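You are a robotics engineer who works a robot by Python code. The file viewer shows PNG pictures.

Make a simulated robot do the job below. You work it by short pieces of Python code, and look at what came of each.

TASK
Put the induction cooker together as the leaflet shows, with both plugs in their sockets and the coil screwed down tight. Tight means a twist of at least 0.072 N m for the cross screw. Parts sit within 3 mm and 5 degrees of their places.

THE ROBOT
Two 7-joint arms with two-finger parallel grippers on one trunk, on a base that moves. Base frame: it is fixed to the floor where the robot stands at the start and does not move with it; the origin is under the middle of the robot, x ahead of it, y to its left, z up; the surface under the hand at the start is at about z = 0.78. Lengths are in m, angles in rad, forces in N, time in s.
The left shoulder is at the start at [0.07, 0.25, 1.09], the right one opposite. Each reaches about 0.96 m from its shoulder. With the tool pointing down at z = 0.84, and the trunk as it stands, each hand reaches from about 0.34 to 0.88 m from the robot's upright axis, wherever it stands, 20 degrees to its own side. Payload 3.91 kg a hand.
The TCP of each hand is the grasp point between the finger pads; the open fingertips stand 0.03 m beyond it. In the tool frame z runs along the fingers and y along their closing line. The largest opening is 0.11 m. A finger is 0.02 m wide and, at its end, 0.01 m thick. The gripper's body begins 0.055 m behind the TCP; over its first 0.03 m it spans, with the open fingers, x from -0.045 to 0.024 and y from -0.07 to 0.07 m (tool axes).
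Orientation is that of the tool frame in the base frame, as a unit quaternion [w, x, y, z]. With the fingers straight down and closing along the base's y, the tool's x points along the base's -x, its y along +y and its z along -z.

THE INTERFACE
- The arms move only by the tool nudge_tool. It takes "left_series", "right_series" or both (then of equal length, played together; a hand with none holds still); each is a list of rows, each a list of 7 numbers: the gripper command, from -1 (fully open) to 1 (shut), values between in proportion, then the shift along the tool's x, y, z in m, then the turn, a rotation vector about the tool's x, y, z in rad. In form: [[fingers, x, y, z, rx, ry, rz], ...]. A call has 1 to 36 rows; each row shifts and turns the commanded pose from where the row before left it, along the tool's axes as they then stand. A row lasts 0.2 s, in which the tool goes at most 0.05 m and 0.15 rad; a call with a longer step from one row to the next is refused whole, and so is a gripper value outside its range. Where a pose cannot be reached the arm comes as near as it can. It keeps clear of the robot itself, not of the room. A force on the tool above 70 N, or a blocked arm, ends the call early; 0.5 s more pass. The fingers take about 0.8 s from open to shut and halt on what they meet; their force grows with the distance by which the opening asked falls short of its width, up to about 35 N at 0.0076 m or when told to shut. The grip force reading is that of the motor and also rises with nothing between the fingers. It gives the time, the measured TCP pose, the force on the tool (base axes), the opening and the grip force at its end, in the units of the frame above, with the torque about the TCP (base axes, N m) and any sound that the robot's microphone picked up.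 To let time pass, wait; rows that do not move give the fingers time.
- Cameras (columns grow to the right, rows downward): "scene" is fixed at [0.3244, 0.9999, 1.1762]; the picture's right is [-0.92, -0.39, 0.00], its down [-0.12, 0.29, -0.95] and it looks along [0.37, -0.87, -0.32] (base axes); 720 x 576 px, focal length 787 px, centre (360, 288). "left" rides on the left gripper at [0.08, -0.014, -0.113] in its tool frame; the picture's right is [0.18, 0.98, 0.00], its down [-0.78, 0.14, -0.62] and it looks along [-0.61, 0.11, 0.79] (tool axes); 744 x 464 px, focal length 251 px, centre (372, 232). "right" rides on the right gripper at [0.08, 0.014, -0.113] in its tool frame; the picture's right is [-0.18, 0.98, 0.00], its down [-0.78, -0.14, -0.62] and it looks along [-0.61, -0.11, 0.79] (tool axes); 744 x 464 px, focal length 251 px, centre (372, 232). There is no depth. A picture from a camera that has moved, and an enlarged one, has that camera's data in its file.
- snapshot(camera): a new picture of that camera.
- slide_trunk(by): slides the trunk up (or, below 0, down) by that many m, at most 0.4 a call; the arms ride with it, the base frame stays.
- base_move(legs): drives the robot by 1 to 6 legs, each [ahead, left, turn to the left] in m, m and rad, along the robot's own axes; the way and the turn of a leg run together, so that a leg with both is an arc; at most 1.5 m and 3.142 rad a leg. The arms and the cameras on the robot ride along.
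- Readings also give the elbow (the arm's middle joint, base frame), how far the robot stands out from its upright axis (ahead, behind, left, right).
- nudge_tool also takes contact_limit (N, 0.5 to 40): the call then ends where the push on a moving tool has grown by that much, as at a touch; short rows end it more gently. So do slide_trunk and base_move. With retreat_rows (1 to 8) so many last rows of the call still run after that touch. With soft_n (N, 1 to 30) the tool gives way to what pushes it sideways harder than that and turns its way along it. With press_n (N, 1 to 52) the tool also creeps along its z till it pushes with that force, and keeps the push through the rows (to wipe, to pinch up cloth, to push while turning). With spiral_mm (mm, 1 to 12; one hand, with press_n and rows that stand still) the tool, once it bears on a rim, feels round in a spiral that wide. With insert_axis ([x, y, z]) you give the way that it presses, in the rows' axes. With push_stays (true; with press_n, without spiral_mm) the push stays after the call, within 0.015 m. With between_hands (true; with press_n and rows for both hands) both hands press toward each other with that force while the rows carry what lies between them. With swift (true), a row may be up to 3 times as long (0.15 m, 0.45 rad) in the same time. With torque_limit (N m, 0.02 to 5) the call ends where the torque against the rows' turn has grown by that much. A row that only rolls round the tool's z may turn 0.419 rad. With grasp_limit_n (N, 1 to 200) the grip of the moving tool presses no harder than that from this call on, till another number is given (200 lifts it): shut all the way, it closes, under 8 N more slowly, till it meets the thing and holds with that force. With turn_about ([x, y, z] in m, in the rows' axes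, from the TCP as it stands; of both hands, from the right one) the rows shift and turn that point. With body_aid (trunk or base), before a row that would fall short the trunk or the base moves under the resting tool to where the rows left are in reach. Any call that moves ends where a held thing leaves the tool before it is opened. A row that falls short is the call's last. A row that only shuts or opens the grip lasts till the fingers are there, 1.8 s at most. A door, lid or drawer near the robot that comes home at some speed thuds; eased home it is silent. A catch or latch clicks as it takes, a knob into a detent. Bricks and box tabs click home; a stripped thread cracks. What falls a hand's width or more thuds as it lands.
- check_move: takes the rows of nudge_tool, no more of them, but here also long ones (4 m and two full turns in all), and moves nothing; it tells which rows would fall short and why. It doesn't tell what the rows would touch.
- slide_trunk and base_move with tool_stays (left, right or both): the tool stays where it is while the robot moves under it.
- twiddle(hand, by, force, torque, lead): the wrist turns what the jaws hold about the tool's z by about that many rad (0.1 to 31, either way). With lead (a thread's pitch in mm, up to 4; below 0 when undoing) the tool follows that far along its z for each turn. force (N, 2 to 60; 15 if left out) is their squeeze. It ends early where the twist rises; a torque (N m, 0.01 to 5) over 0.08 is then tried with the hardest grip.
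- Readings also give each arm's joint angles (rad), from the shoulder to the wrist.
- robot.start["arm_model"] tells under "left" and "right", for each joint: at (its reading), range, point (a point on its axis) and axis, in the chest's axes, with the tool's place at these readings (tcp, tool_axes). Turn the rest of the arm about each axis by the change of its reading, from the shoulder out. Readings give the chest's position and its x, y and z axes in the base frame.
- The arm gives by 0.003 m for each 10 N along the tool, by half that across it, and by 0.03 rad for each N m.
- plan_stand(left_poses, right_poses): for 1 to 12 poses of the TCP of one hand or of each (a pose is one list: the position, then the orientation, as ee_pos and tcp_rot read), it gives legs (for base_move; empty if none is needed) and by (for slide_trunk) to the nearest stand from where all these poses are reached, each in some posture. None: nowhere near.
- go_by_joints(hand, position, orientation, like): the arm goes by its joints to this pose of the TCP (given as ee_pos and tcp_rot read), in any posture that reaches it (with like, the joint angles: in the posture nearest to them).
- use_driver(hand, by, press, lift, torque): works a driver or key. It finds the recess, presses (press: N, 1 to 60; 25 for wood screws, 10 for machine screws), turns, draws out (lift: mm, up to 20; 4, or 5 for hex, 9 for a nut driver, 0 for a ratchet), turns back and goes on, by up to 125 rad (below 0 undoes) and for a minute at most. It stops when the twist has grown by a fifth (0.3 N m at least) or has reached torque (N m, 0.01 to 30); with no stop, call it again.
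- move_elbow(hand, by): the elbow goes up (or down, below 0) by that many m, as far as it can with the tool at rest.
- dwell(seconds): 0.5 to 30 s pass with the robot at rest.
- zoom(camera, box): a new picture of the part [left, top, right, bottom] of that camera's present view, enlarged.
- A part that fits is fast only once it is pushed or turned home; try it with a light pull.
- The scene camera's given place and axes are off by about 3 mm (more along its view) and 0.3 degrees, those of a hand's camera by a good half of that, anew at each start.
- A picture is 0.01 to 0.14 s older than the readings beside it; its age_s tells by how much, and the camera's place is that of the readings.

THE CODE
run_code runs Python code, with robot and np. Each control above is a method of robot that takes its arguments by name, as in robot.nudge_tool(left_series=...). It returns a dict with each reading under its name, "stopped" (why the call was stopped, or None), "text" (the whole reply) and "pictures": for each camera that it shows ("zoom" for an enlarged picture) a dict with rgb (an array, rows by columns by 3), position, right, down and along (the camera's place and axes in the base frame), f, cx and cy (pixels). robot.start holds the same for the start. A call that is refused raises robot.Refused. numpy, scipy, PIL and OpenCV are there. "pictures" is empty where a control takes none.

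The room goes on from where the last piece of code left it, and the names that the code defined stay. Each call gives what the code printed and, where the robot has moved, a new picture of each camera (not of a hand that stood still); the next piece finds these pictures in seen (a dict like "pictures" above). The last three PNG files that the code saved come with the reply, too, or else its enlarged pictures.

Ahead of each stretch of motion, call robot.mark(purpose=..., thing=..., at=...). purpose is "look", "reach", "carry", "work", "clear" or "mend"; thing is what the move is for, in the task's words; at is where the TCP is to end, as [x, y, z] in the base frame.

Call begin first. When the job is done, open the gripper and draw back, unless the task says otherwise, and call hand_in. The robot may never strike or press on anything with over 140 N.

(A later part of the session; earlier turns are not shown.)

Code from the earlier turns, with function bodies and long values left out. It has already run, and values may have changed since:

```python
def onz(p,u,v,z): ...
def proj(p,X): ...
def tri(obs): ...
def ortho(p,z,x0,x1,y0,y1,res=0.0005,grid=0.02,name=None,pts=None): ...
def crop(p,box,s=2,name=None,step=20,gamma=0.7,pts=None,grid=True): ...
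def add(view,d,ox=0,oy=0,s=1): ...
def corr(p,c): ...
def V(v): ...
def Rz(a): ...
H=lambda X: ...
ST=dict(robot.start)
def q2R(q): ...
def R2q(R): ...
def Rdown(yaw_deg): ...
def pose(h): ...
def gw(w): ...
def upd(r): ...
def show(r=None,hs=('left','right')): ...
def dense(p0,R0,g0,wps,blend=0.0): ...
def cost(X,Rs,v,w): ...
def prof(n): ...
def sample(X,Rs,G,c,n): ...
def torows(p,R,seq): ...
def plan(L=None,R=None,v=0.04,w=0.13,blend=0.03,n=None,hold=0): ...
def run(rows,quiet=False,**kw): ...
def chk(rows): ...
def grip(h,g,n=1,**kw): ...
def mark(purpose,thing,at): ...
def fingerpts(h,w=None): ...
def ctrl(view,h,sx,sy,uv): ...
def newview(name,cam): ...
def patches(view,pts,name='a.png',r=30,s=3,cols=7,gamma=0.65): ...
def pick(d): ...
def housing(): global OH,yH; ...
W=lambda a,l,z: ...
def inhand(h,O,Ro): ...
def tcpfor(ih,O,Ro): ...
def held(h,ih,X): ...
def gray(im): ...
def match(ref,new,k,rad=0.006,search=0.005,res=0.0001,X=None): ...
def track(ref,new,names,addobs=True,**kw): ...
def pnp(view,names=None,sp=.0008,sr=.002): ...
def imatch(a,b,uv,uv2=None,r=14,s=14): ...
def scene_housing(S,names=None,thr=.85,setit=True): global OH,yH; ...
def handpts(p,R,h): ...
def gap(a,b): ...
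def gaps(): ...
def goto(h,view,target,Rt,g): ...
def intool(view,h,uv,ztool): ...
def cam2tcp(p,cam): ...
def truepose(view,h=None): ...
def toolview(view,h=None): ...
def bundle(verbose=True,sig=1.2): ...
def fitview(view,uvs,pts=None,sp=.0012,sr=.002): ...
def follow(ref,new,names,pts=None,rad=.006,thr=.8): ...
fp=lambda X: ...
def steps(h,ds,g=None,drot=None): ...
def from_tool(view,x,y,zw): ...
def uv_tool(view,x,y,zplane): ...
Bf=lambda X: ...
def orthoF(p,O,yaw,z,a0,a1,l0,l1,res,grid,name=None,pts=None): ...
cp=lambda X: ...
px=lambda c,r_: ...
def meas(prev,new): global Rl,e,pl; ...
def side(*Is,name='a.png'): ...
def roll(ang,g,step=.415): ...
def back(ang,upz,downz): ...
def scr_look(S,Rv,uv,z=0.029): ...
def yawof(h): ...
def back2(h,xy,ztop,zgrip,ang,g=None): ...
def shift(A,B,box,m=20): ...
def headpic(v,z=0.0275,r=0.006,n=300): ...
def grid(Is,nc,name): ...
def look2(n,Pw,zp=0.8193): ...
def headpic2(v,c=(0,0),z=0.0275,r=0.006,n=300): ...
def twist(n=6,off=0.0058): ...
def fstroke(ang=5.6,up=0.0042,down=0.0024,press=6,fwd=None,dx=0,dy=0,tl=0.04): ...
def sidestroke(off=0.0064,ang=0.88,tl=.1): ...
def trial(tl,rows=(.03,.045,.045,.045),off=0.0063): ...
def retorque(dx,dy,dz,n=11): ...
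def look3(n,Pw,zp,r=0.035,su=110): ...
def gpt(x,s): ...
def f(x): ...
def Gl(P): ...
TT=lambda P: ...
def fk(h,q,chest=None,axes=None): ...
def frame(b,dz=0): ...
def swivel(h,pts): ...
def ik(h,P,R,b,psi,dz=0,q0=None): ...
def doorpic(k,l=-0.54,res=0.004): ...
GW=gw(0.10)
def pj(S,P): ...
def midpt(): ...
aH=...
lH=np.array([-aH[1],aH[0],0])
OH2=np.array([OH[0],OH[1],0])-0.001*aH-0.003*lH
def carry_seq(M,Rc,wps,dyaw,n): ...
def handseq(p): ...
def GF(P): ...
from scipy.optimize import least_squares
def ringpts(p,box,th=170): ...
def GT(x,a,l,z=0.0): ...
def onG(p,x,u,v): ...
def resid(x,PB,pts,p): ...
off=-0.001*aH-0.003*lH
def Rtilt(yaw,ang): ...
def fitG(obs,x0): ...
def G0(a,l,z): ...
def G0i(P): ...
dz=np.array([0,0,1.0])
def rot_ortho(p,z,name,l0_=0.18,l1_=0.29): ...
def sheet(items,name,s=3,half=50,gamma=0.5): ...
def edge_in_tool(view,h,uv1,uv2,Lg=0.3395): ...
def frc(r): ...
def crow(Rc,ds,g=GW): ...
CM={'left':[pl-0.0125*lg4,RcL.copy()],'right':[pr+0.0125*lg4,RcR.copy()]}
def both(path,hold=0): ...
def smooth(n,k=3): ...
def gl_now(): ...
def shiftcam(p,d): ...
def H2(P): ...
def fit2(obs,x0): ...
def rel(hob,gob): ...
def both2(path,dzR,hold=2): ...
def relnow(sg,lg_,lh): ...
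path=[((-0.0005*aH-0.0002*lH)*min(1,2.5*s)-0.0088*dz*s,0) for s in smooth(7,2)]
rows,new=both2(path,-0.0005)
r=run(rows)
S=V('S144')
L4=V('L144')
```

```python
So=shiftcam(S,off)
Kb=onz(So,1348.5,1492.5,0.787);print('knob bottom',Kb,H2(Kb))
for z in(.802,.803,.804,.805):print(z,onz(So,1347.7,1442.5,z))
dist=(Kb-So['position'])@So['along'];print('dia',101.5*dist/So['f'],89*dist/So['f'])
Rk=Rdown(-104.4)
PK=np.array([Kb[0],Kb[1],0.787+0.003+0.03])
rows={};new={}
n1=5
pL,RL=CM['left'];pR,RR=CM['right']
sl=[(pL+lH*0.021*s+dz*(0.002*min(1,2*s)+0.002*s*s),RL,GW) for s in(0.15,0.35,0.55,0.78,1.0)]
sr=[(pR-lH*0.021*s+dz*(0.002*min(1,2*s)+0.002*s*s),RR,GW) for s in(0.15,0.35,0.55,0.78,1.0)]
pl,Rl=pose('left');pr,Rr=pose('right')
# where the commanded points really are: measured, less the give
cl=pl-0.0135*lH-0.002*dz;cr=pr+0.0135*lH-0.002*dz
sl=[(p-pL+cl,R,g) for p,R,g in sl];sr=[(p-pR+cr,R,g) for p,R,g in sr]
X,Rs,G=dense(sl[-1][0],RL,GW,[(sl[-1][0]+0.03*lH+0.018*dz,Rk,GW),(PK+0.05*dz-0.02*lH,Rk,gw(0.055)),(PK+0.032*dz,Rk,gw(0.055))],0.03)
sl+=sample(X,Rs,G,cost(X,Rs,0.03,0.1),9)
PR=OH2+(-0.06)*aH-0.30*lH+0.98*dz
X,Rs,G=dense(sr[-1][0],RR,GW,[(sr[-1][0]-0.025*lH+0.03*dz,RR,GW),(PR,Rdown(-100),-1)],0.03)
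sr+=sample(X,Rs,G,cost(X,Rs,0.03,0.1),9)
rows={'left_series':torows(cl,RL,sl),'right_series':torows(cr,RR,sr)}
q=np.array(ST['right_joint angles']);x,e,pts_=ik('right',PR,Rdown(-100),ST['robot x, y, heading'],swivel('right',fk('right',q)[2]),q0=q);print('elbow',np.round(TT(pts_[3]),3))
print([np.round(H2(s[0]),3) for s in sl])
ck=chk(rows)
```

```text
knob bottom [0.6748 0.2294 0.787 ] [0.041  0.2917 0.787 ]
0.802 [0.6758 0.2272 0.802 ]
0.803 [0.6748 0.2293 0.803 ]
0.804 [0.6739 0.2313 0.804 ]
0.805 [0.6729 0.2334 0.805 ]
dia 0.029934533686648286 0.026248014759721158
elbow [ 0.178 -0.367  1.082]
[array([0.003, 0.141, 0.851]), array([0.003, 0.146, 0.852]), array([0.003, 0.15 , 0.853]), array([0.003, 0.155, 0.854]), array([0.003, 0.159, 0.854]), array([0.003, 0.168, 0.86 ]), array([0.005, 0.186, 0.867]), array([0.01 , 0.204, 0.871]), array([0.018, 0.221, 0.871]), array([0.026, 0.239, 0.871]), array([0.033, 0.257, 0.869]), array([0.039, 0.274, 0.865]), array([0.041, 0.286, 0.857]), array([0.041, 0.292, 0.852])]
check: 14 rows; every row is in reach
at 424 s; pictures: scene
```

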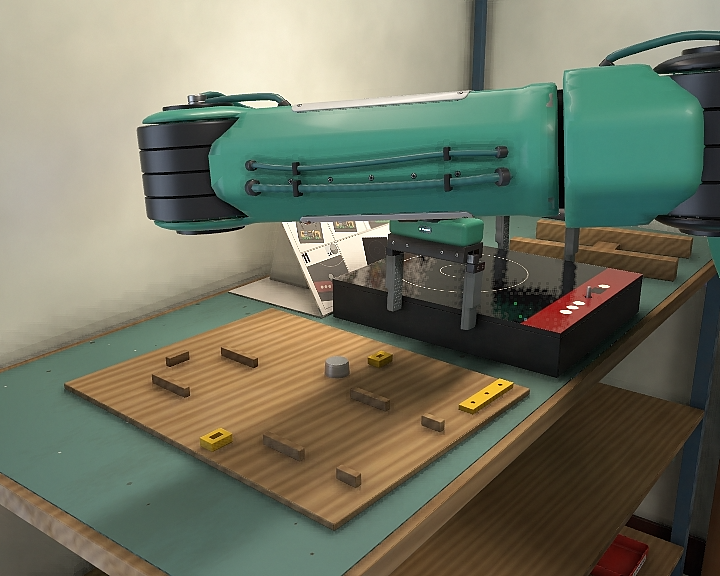

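```python
mark('clear','glass top',sl[4][0])
r=run({k:v[:5] for k,v in rows.items()},quiet=True)
print(r['stopped'],[l for l in r['text'].split('\n') if 'heard' in l],ST['left_force'],ST['right_force'])
mark('reach','knob',PK+0.032*dz)
r=run({k:v[5:] for k,v in rows.items()})
print('elbow',np.round(TT(ST['right_elbow']),3),ST['left_elbow'])
newview('S145','scene');newview('L145','left');S=V('S145')
crop(S,(1100,900,2680,1620),0.84,'a.png',step=80,gamma=0.55)
```

```text
None [] [0.2, -0.2, 0.8] [0.8, 0.6, 0.5]
stopped: None | t 428.2
left [0.6727 0.2319 0.852 ] ypr [-104.22   -0.16    0.02] F [1.2, 0.4, -0.6] T [0.0, 0.0, 0.0] w 0.0546 gf 0.1 q [ 1.48  1.18 -1.59  2.12  1.48 -1.49 -0.27]
right [ 0.4308 -0.3196  0.9805] ypr [-100.07   -0.07    0.09] F [-0.4, -0.2, 0.1] T [0.01, 0.0, 0.04] w 0.1085 gf 0.1 q [ 1.52  0.83 -1.27  1.74 -1.57  1.83 -1.11]
  > left joints allow a turn about the tool's z of: [2.618, -3.142]
  > right joints allow a turn about the tool's z of: [4.014, -1.745]
elbow [ 0.18  -0.367  1.074] [0.6454, 0.6, 1.0694]
at 428 s; pictures: scene, right, left, a.png
```

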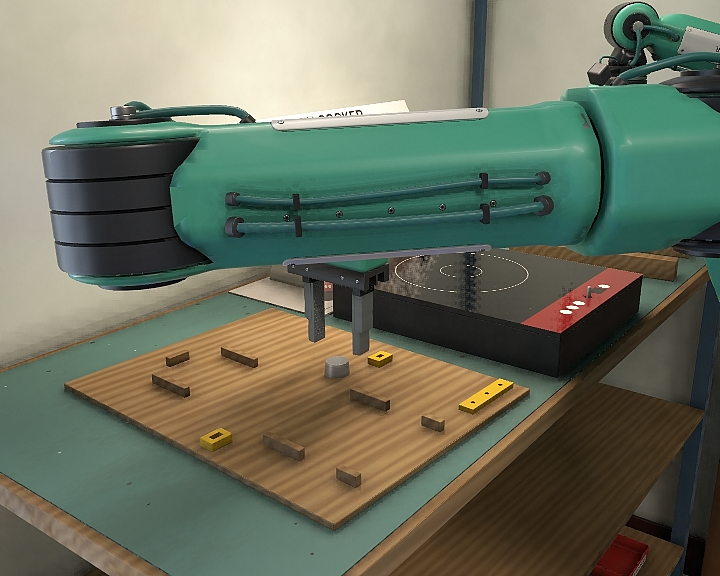

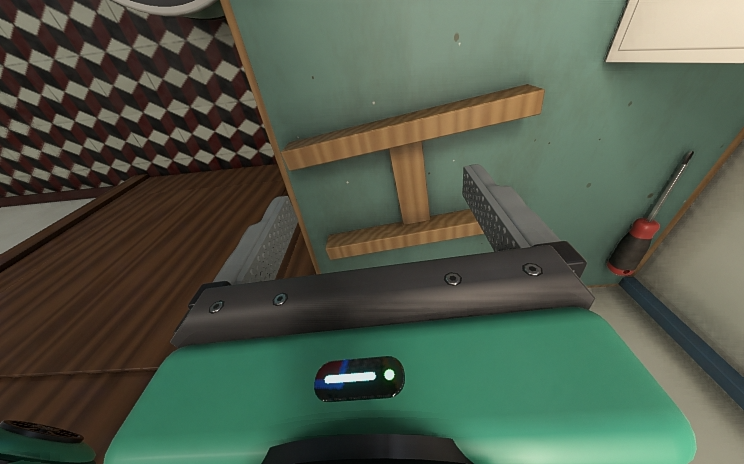

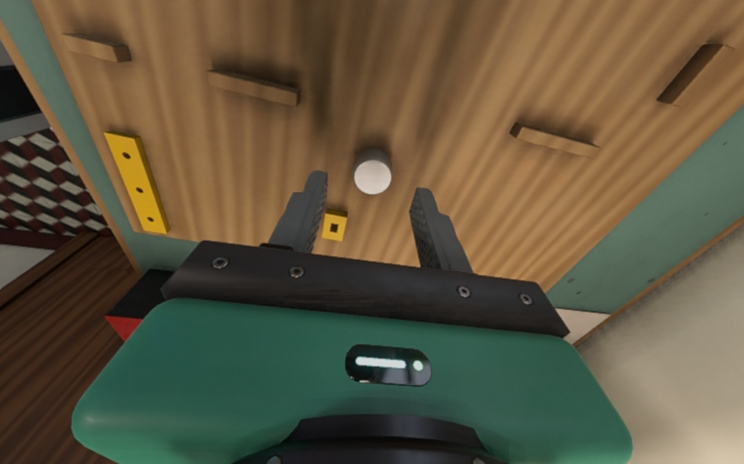

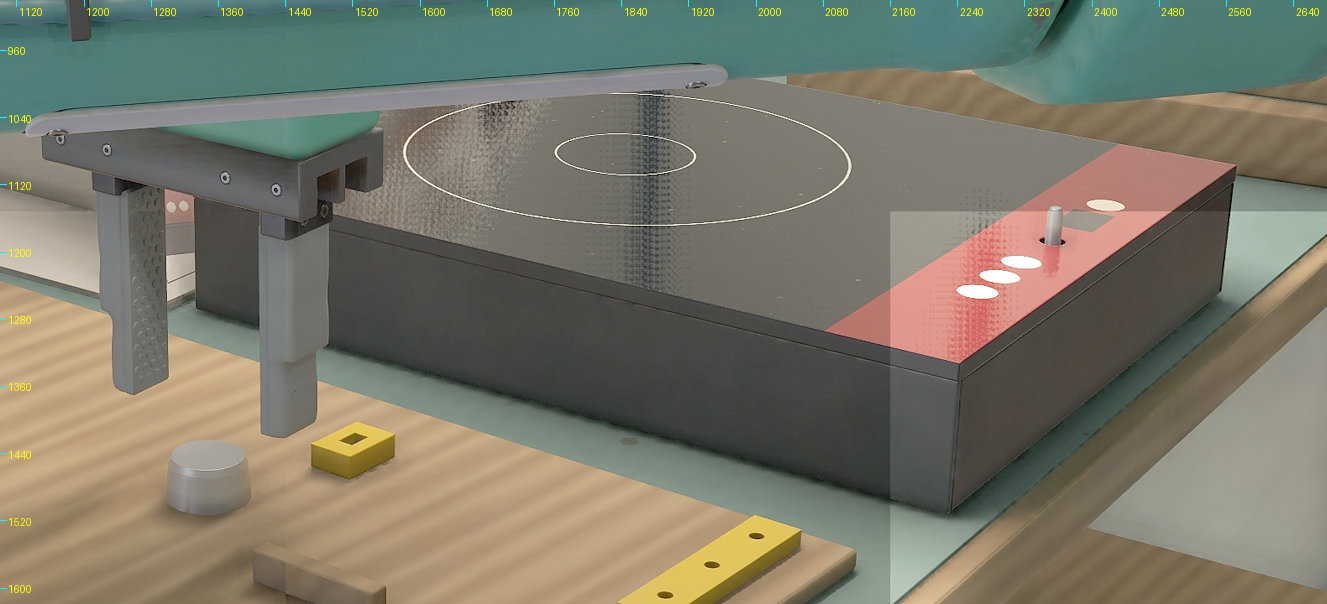

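```python
L5=V('L145');So=shiftcam(S,off)
crop(L5,(1390,560,1590,800),4,'a.png',step=20,gamma=0.7)
pl,Rl=pose('left')
orthoF(L5,pl,np.radians(-14.22),0.803,-0.03,0.03,-0.03,0.03,0.0001,0.005,'b.png')
```

```text
at 428 s; pictures: a.png, b.png
```

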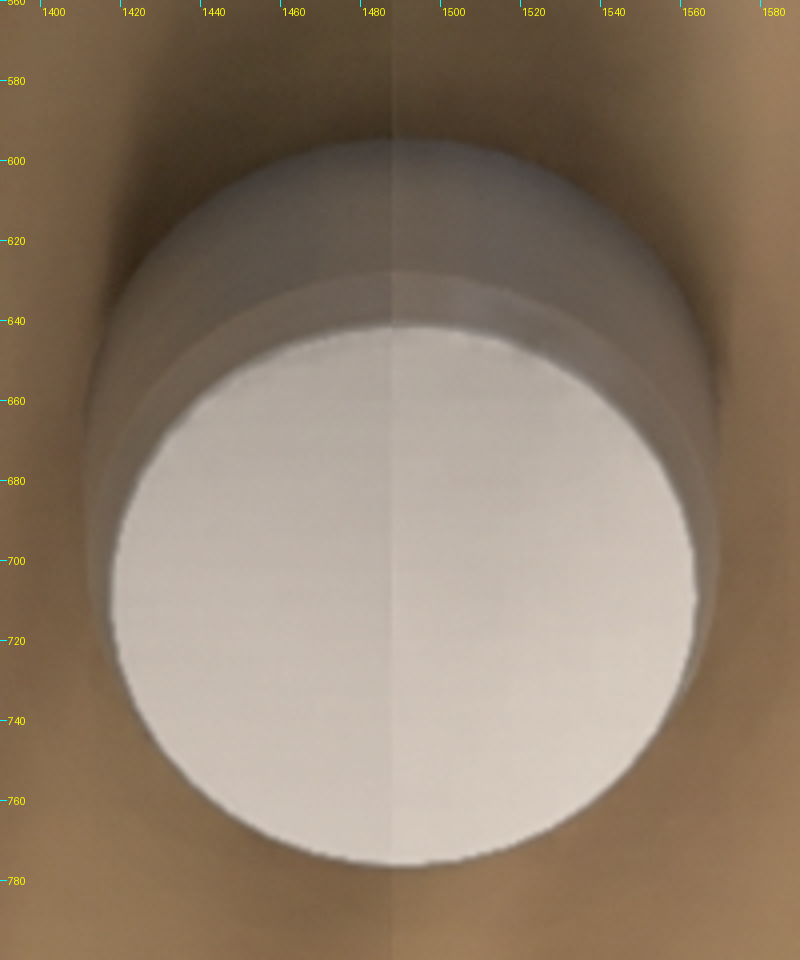

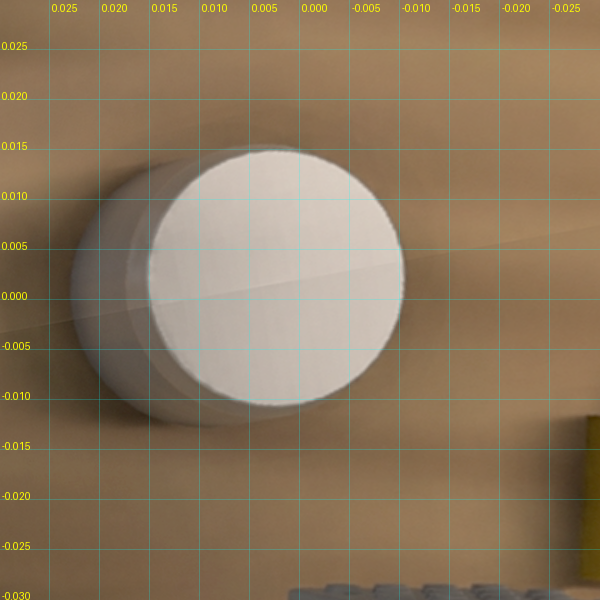

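```python
X_,e=tri([(So,1347.7,1442.5),(L5,1491,707.5)]);print(X_,e,np.round(Rz(np.radians(-14.22)).T@(X_-pl),4))
pts=[proj(So,pl+Rl@np.array([x,y,0.03])) for x in(-.0105,.0105) for y in(-.0273,.0273)]
crop(S,(1200,1300,1520,1540),4,'a.png',step=20,gamma=0.6,pts=pts)
print(np.round(pts,1))
```

```text
[0.6742 0.2343 0.8046] [0.0016 0.0016] [ 0.0009  0.0027 -0.0474]
[[1446.7 1397.2]
 [1300.2 1354.5]
 [1402.  1420.9]
 [1254.6 1376.6]]
at 428 s; pictures: a.png
```

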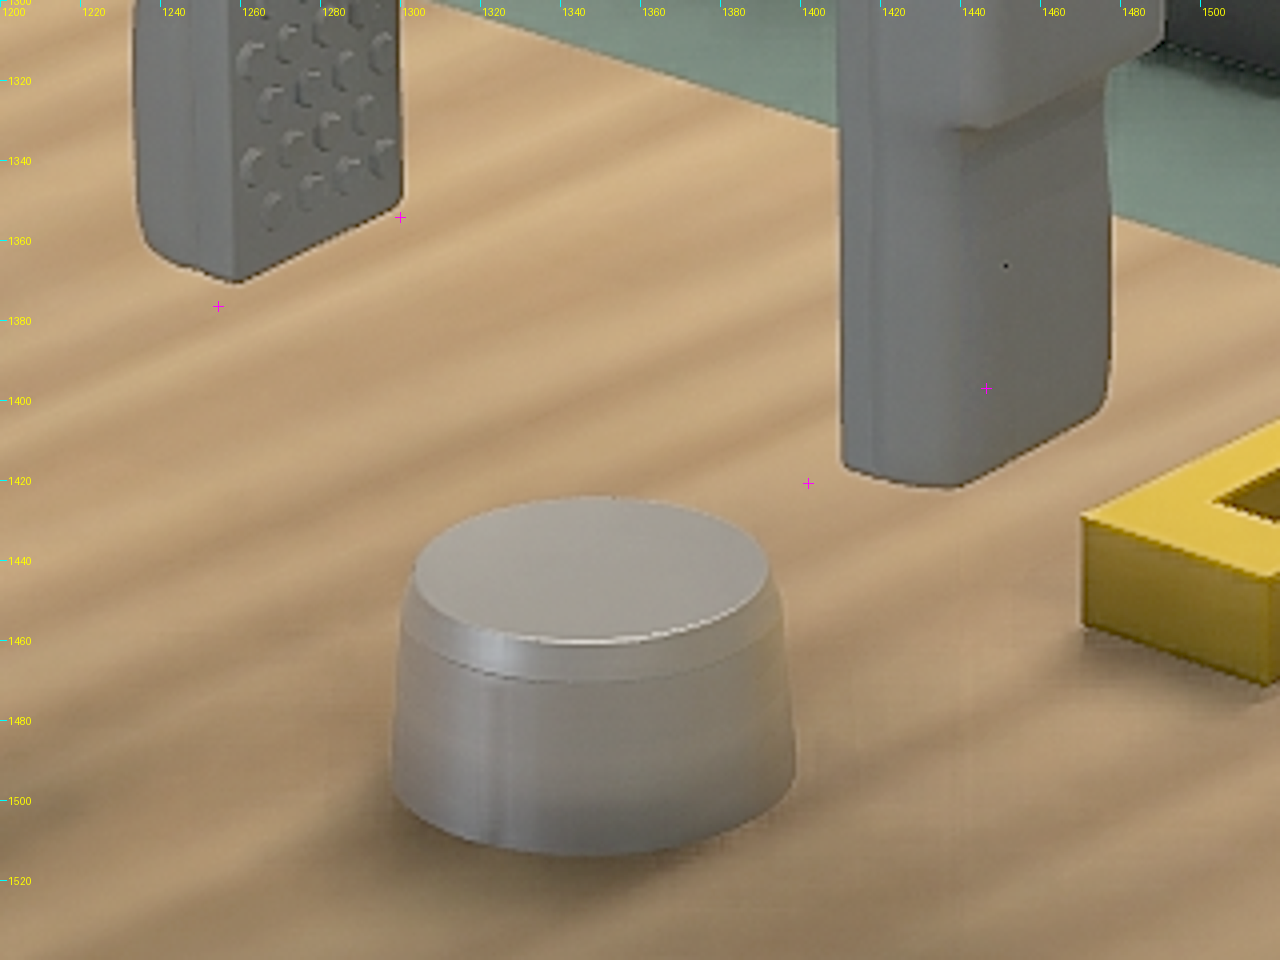

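```python
pl,Rl=pose('left')
tgt=pl+0.0018*aH+0.0021*lH;tgt[2]=0.8207
mark('reach','knob',tgt)
rows=plan(L=[(np.array([tgt[0],tgt[1],0.836]),Rk,gw(0.05)),(tgt,Rk,gw(0.042))],v=0.009,blend=0.008)
r=run(rows)
newview('L146','left');pl,Rl=pose('left')
orthoF(V('L146'),pl,np.radians(-14.4),0.803,-0.03,0.03,-0.03,0.03,0.0001,0.005,'a.png')
newview('S146','scene');S=V('S146')
crop(S,(1200,1340,1520,1560),3,'b.png',step=20,gamma=0.6)
```

```text
stopped: None | t 430.0
left [0.6772 0.233  0.8236] ypr [-104.7    -0.02   -0.16] F [-0.3, -0.7, 0.3] T [0.04, 0.03, -0.01] w 0.0423 gf 0.0 q [ 1.43  1.17 -1.61  2.1   1.44 -1.45 -0.28]
  > left joints allow a turn about the tool's z of: [2.618, -3.316]
at 430 s; pictures: scene, left, a.png, b.png
```

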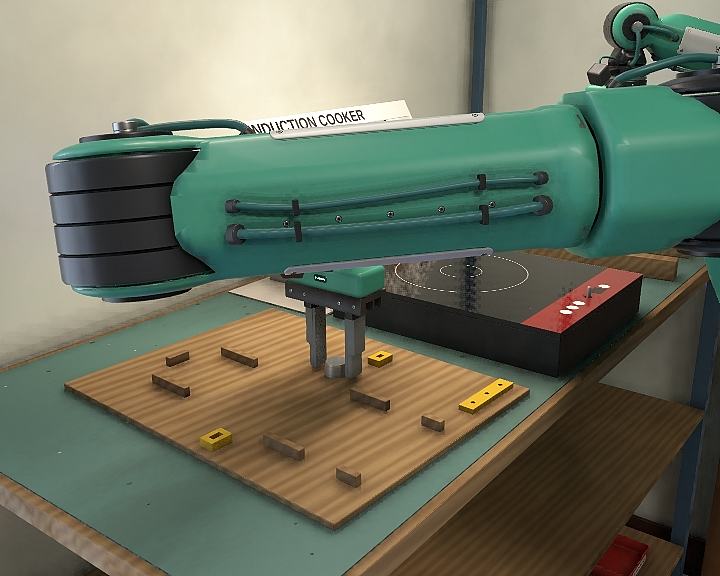

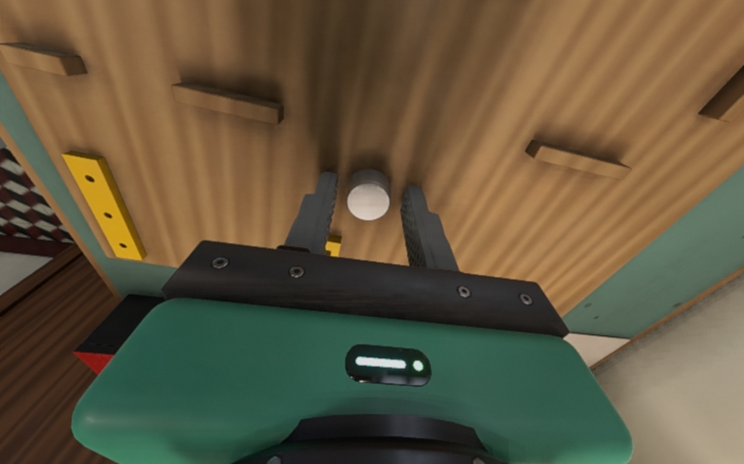

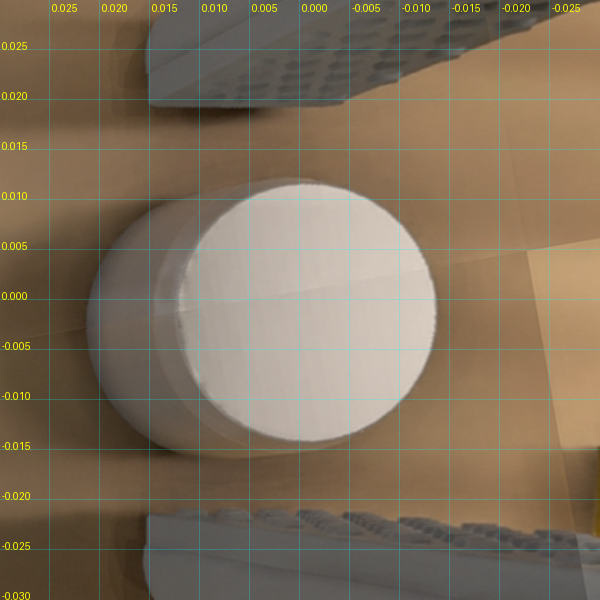

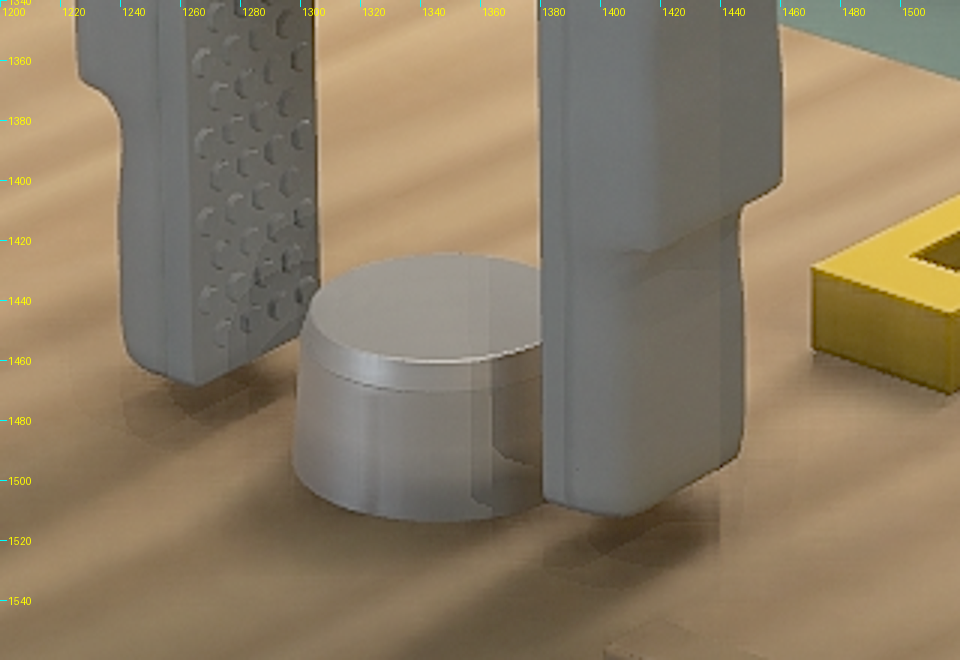

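```python
pl,Rl=pose('left')
d=-0.001*aH-0.0007*lH-0.0008*dz
mark('reach','knob',pl+d)
rows={'left_series':steps('left',[d,d],g=[gw(0.037),1.0])}
r=run(rows,grasp_limit_n=25)
newview('L147','left');pl,Rl=pose('left')
orthoF(V('L147'),pl,np.radians(yawof('left')+90) if abs(yawof('left'))>4 else yawof('left')+np.pi/2,0.803,-0.03,0.03,-0.03,0.03,0.0001,0.005,'a.png')
newview('S147','scene');S=V('S147')
crop(S,(1200,1340,1520,1560),3,'b.png',step=20,gamma=0.6)
```

```text
stopped: None | t 431.8
left [0.6741 0.2327 0.8214] ypr [-104.54    0.      0.  ] F [0.6, 0.1, 0.4] T [-0.02, 0.0, -0.03] w 0.0282 gf 20.5 q [ 1.43  1.17 -1.61  2.1   1.43 -1.45 -0.28]
  > left joints allow a turn about the tool's z of: [2.618, -3.316]
at 432 s; pictures: scene, left, a.png, b.png
```

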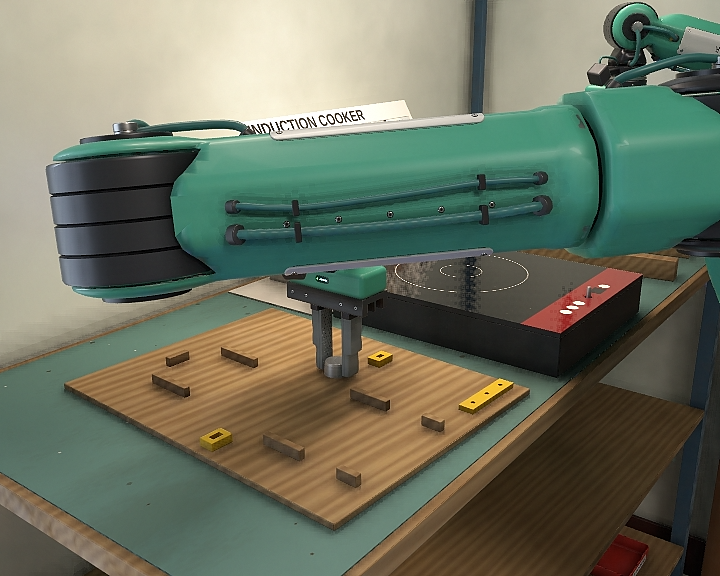

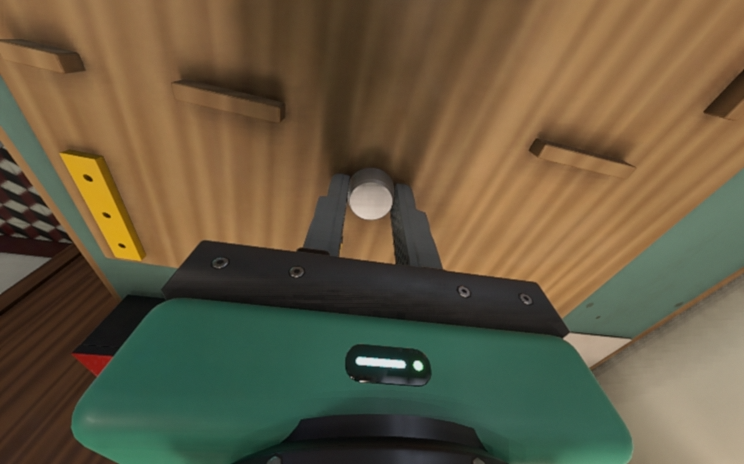

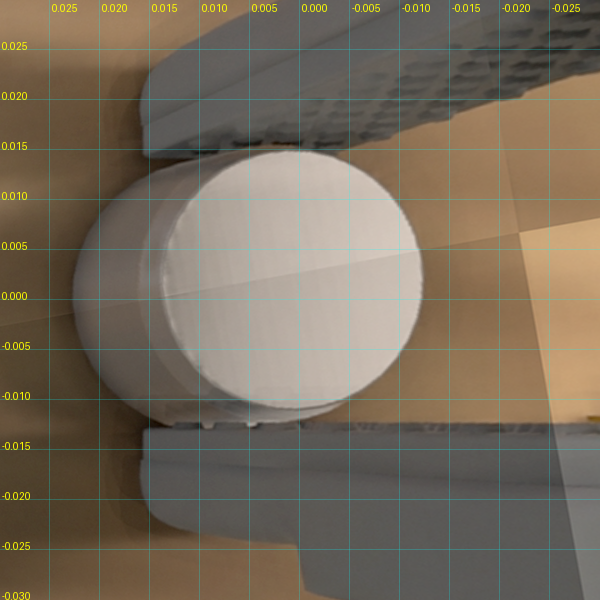

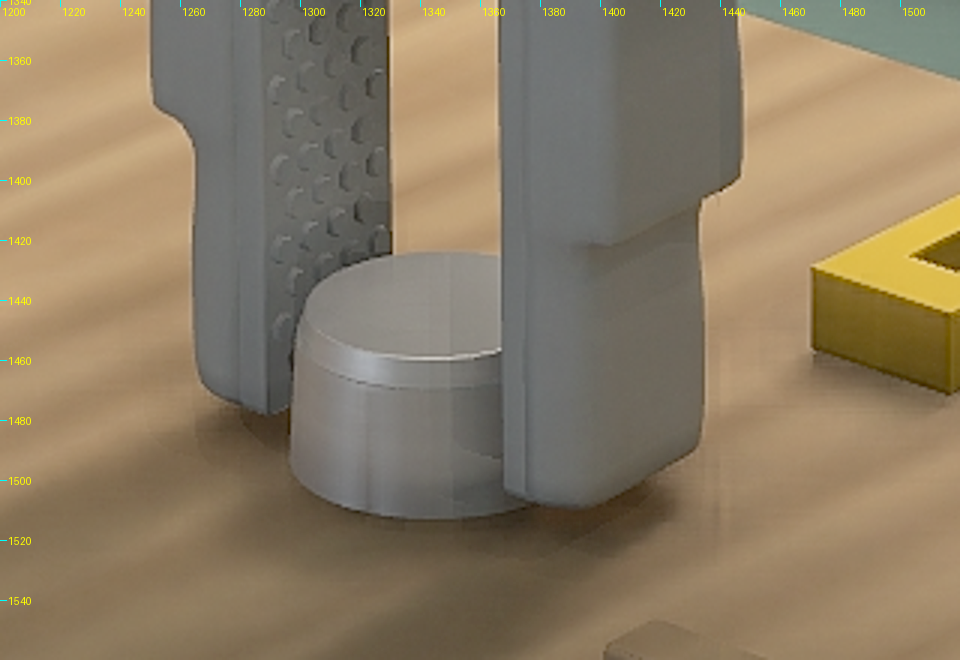

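```python
pl,Rl=pose('left')
Ps=OH2+(-0.1455+0.001)*aH+0.002*lH
tgt=np.array([Ps[0],Ps[1],0.922])
mark('carry','knob',tgt)
rows=plan(L=[(np.array([pl[0],pl[1],0.89]),Rk,1.0),(np.array([tgt[0],tgt[1],0.93])+0.03*lH+0.02*aH,Rk,1.0),(tgt,Rk,1.0)],v=0.032,blend=0.05)
print([np.round(H2(s[0]),3) for s in plan.seqs['left']])
ck=chk(rows);assert 'every row is in reach' in ck['text']
r=run(rows)
newview('L148','left');newview('S148','scene');S=V('S148');L8=V('L148')
crop(L8,(1250,450,1750,950),2,'a.png',step=50,gamma=0.6)
crop(S,(2200,940,2520,1240),3,'b.png',step=20,gamma=0.6)
```

```text
[array([0.04 , 0.295, 0.839]), array([0.036, 0.29 , 0.869]), array([0.025, 0.271, 0.89 ]), array([0.008, 0.245, 0.898]), array([-0.008,  0.218,  0.902]), array([-0.025,  0.192,  0.906]), array([-0.041,  0.165,  0.91 ]), array([-0.058,  0.139,  0.914]), array([-0.075,  0.112,  0.918]), array([-0.091,  0.085,  0.922]), array([-0.108,  0.059,  0.925]), array([-0.125,  0.032,  0.927]), array([-0.138,  0.012,  0.925]), array([-0.144,  0.002,  0.922])]
check: 14 rows; every row is in reach
stopped: None | t 435.8
left [ 0.4229 -0.0031  0.9209] ypr [-104.54    0.16   -0.02] F [0.4, 1.3, -0.7] T [-0.02, -0.01, 0.0] w 0.0282 gf 20.3 q [ 1.57  0.32 -1.52  2.09  1.59 -1.62  0.56]
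  > left joints allow a turn about the tool's z of: [3.491, -2.443]
at 436 s; pictures: scene, left, a.png, b.png
```

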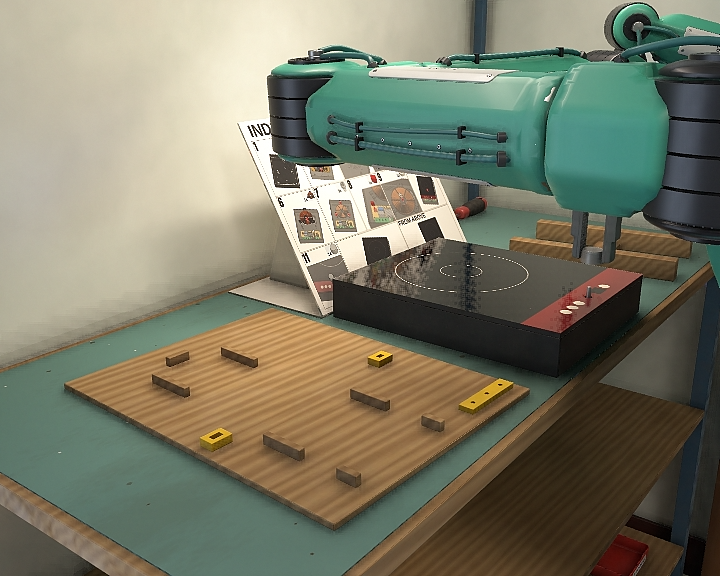

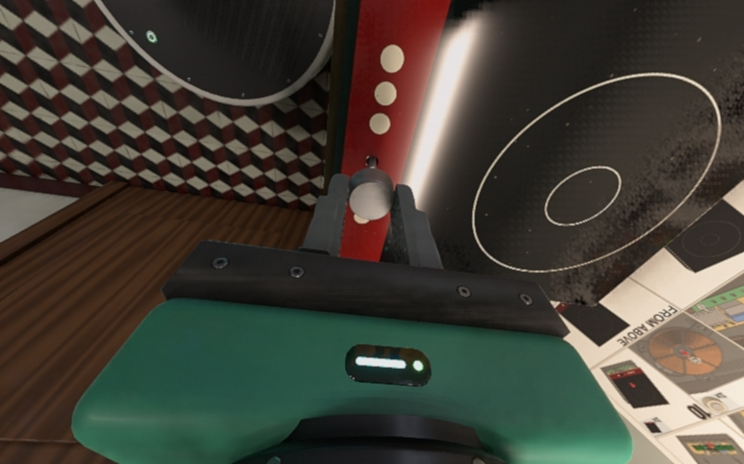

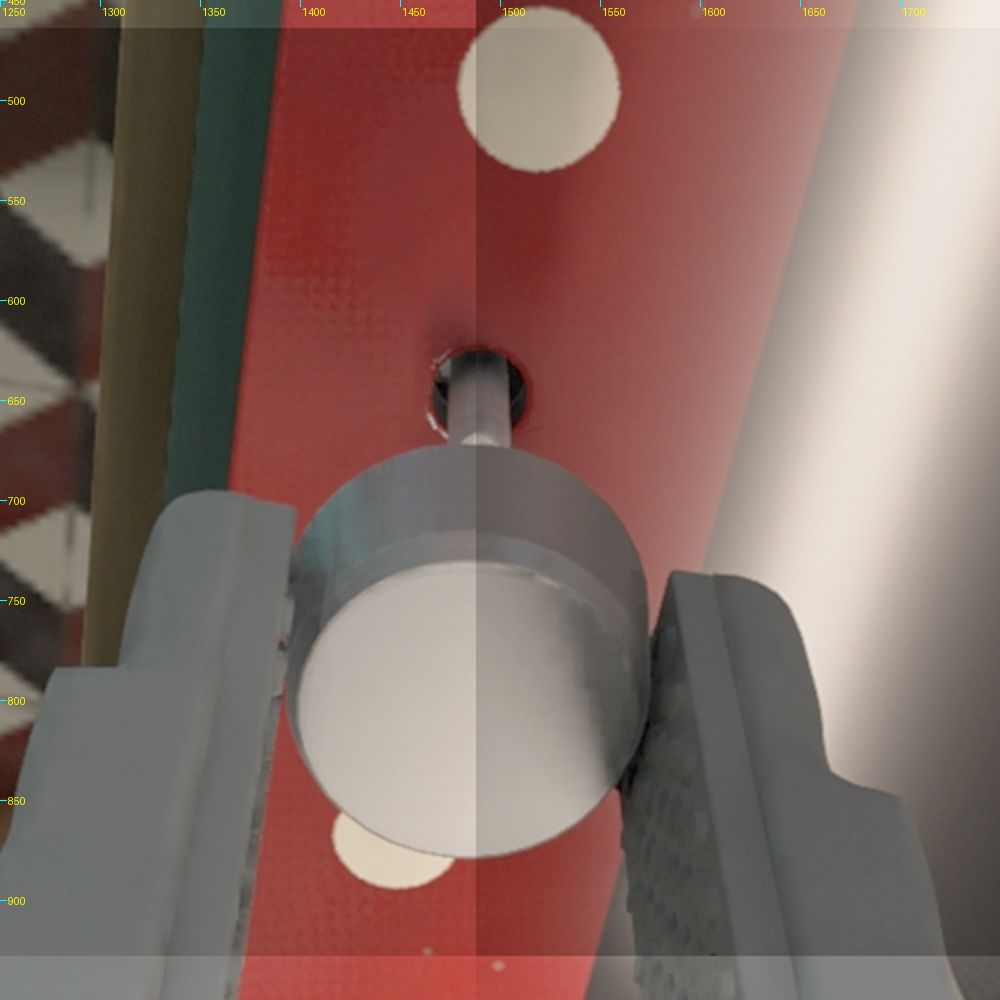

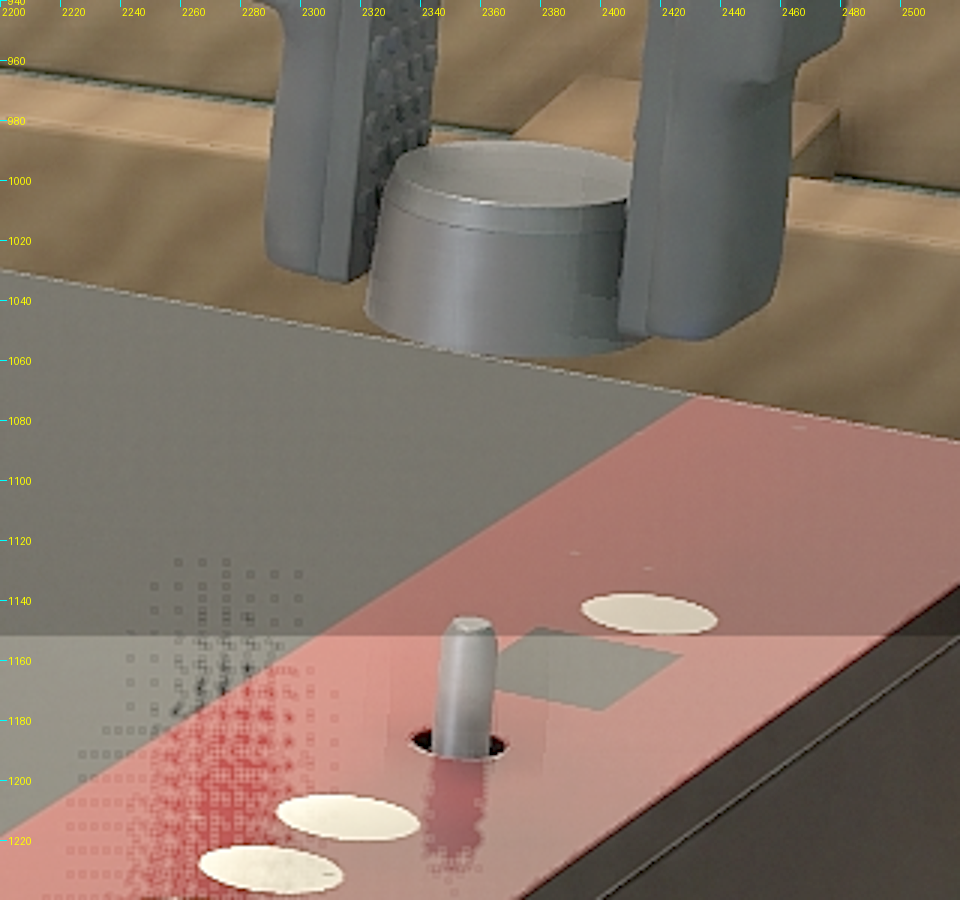

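```python
So=shiftcam(S,off);pl,Rl=pose('left')
def circ_px(p,C,rad,n=24):
    return [proj(p,np.array(C)+rad*np.array([np.cos(t),np.sin(t),0])) for t in np.linspace(0,2*np.pi,n,endpoint=False)]
def fitcirc(obs,C0,r0,fixr=False):
    "obs: (view, list of edge pixels)"
    from scipy.spatial import cKDTree
    def f(x):
        out=[]
        for p,px,w in obs:
            c=np.array(circ_px(p,x[:3],r0 if fixr else x[3],720));out+=list(cKDTree(c).query(np.array(px,float))[0]*w)
        return np.array(out)
    s=least_squares(f,np.r_[C0,r0],x_scale=1e-3,diff_step=1e-4);return s.x,s.fun
Kt,e=tri([(So,2372.5,997.7),(L8,1484,803.5)]);print('knob top',np.round(H2(Kt),4),e)
Hh,e=tri([(So,2353,1187.5),(L8,1489.7,646)]);print('hole',np.round(H2(Hh),4),e)
print('knob top (left cam, tool z)',np.round(H2(onz(L8,1484,803.5,pl[2]-0.0184)),4),'hole on z',np.round(H2(onz(L8,1489.7,646,0.8384)),4),'dot',np.round(H2(onz(L8,1519.5,494,0.8384)),4),'tcp',np.round(H2(pl),4))
Sh=onz(So,2357,1148,0.853);print('shaft scene',np.round(H2(Sh),4),np.round(H2(onz(So,2353.7,1187.5,0.8384)),4),'hole scene',np.round(H2(onz(So,2353,1187.5,0.8384)),4))
crop(S,(2300,960,2440,1080),7,'a.png',step=10,gamma=0.6,pts=circ_px(So,Kt,0.013)+circ_px(So,Kt-0.016*dz,0.015))
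crop(L8,(1380,600,1600,900),3.3,'b.png',step=20,gamma=0.6,pts=circ_px(L8,Kt,0.013)+circ_px(L8,Kt-0.016*dz,0.015)+circ_px(L8,Hh,0.005,12)+circ_px(L8,Hh+0.0125*dz,0.003,12))
```

```text
knob top [-0.1471  0.0068  0.9048] [0.0008 0.0008]
hole [-0.1457  0.0052  0.8404] [0.0009 0.0009]
knob top (left cam, tool z) [-0.1462  0.0058  0.9025] hole on z [-0.1448  0.0047  0.8384] dot [-0.1444  0.0345  0.8384] tcp [-0.1451  0.0039  0.9209]
shaft scene [-0.1456  0.0019  0.853 ] [-0.1446 -0.0011  0.8384] hole scene [-0.1444 -0.001   0.8384]
at 436 s; pictures: a.png, b.png
```

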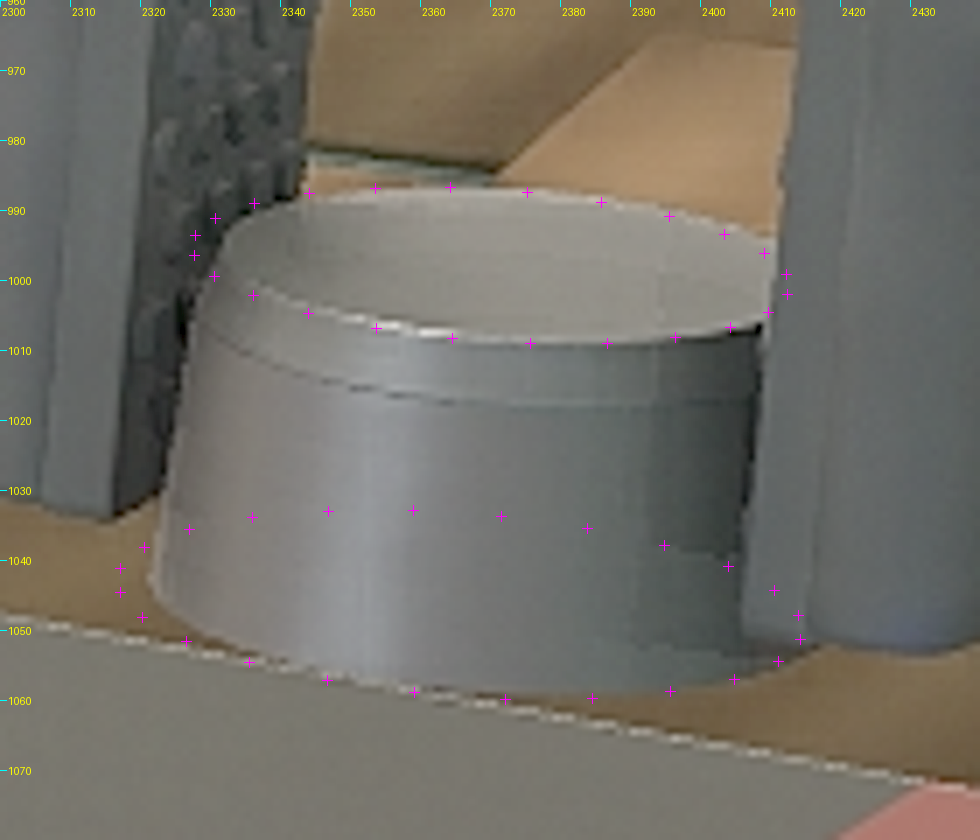

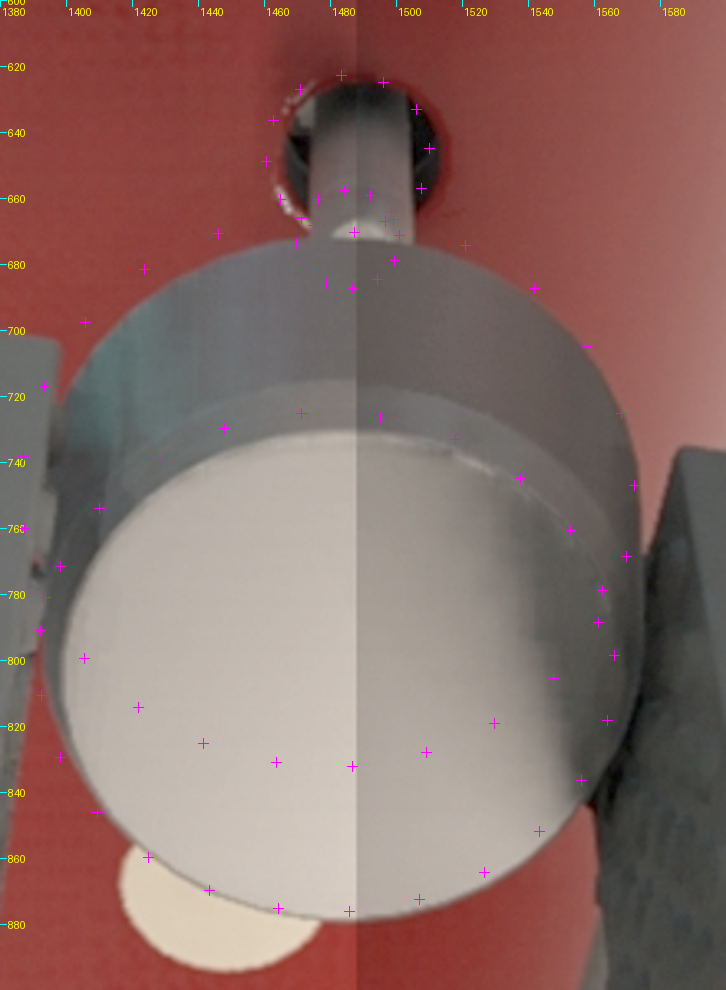

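```python
d=0.0011*aH-0.0009*lH
ds=[d*min(1,1.6*s)-0.031*dz*s for s in smooth(6,2)]
mark('carry','knob',pl+ds[-1])
r=run({'left_series':steps('left',ds)})
newview('L149','left');newview('S149','scene');S=V('S149');L9=V('L149');So=shiftcam(S,off);pl,Rl=pose('left')
crop(S,(2290,1060,2430,1210),6,'a.png',step=10,gamma=0.6)
crop(L9,(1350,440,1650,900),2.1,'b.png',step=20,gamma=0.6)
```

```text
stopped: None | t 437.3
left [ 0.4229 -0.0044  0.8901] ypr [-104.54    0.16   -0.02] F [0.4, 0.7, -0.3] T [-0.01, 0.02, 0.01] w 0.0282 gf 20.3 q [ 1.52  0.32 -1.56  2.08  1.52 -1.59  0.55]
  > left joints allow a turn about the tool's z of: [3.491, -2.443]
at 437 s; pictures: scene, left, a.png, b.png
```

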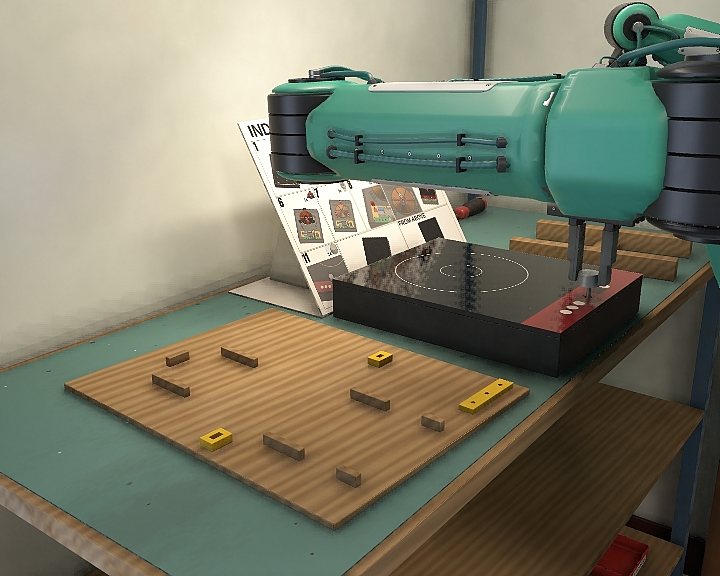

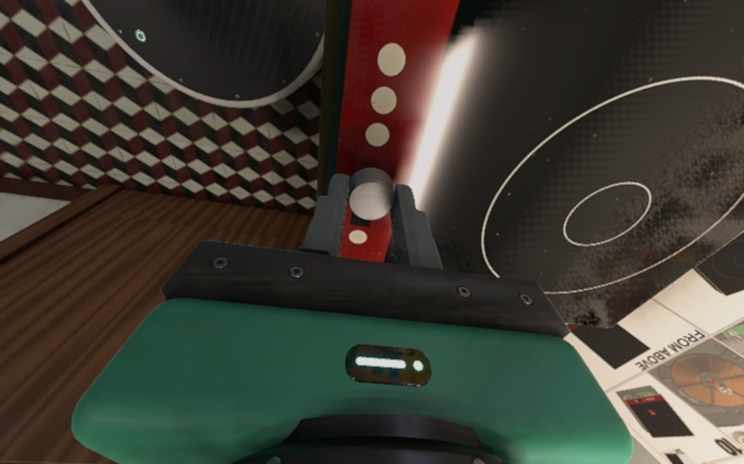

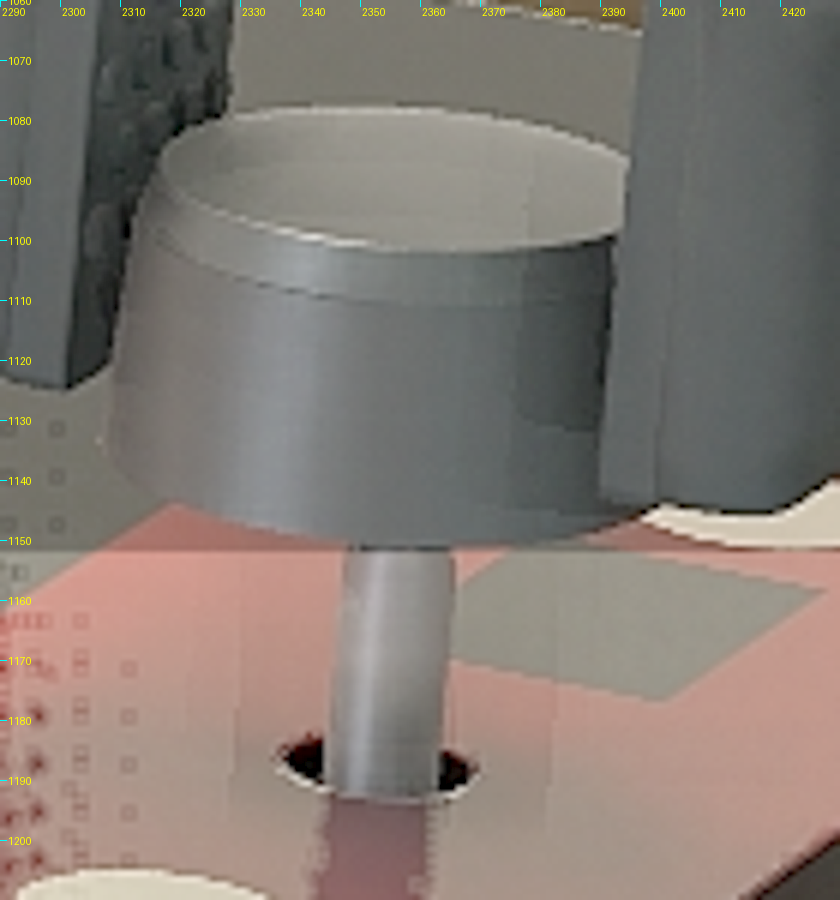

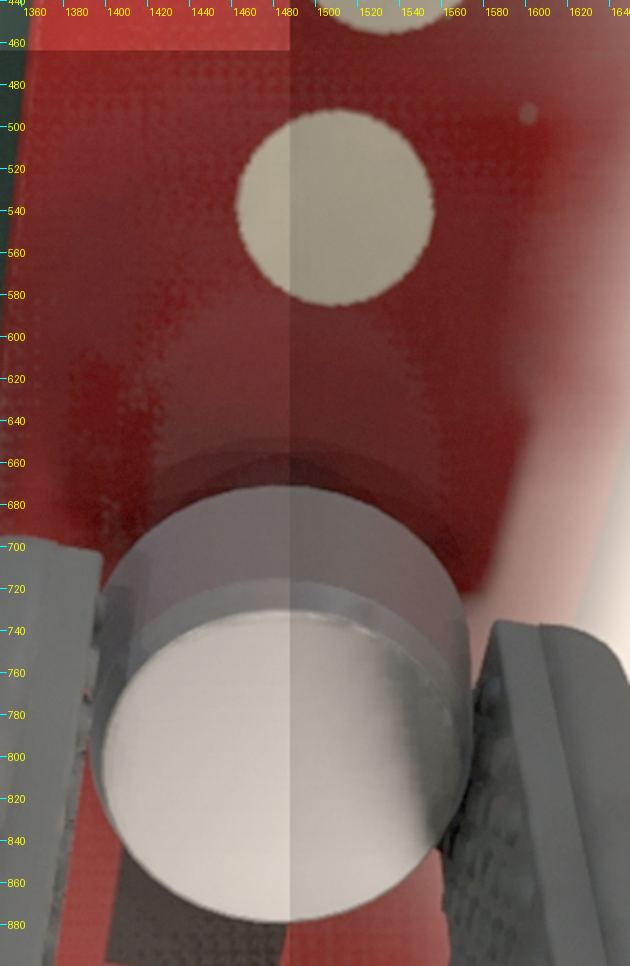

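```python
Kl=H2(onz(L9,1483.5,806.5,pl[2]-0.0184));Dl=H2(onz(L9,1509.5,538.5,0.8384));print(np.round(Kl,4),np.round(Dl-[0.0004,0.0298,0],4),'diff',np.round(Kl-Dl+[0.0004,0.0298,0],4))
P0=onz(So,2357,1148,0.853)
J=np.array([np.array(proj(So,P0+0.001*v))-np.array(proj(So,P0)) for v in(aH,lH,dz)]).T;print(J)
Kc=onz(So,2358.8,1090,0.872)
crop(S,(2290,1060,2430,1210),6,'a.png',step=10,gamma=0.6,pts=circ_px(So,Kc,0.0128)+circ_px(So,Kc-0.016*dz,0.0148))
print(proj(So,Kc-0.016*dz),proj(So,Kc-0.019*dz))
```

```text
[-0.1431  0.0044  0.8717] [-0.1444  0.004   0.8384] diff [0.0013 0.0004 0.0333]
[[-2.9766 -1.1941  0.2713]
 [-0.5825  0.7921 -2.9317]]
[2354.4558 1137.135 ] [2353.6462 1145.9202]
at 437 s; pictures: a.png
```

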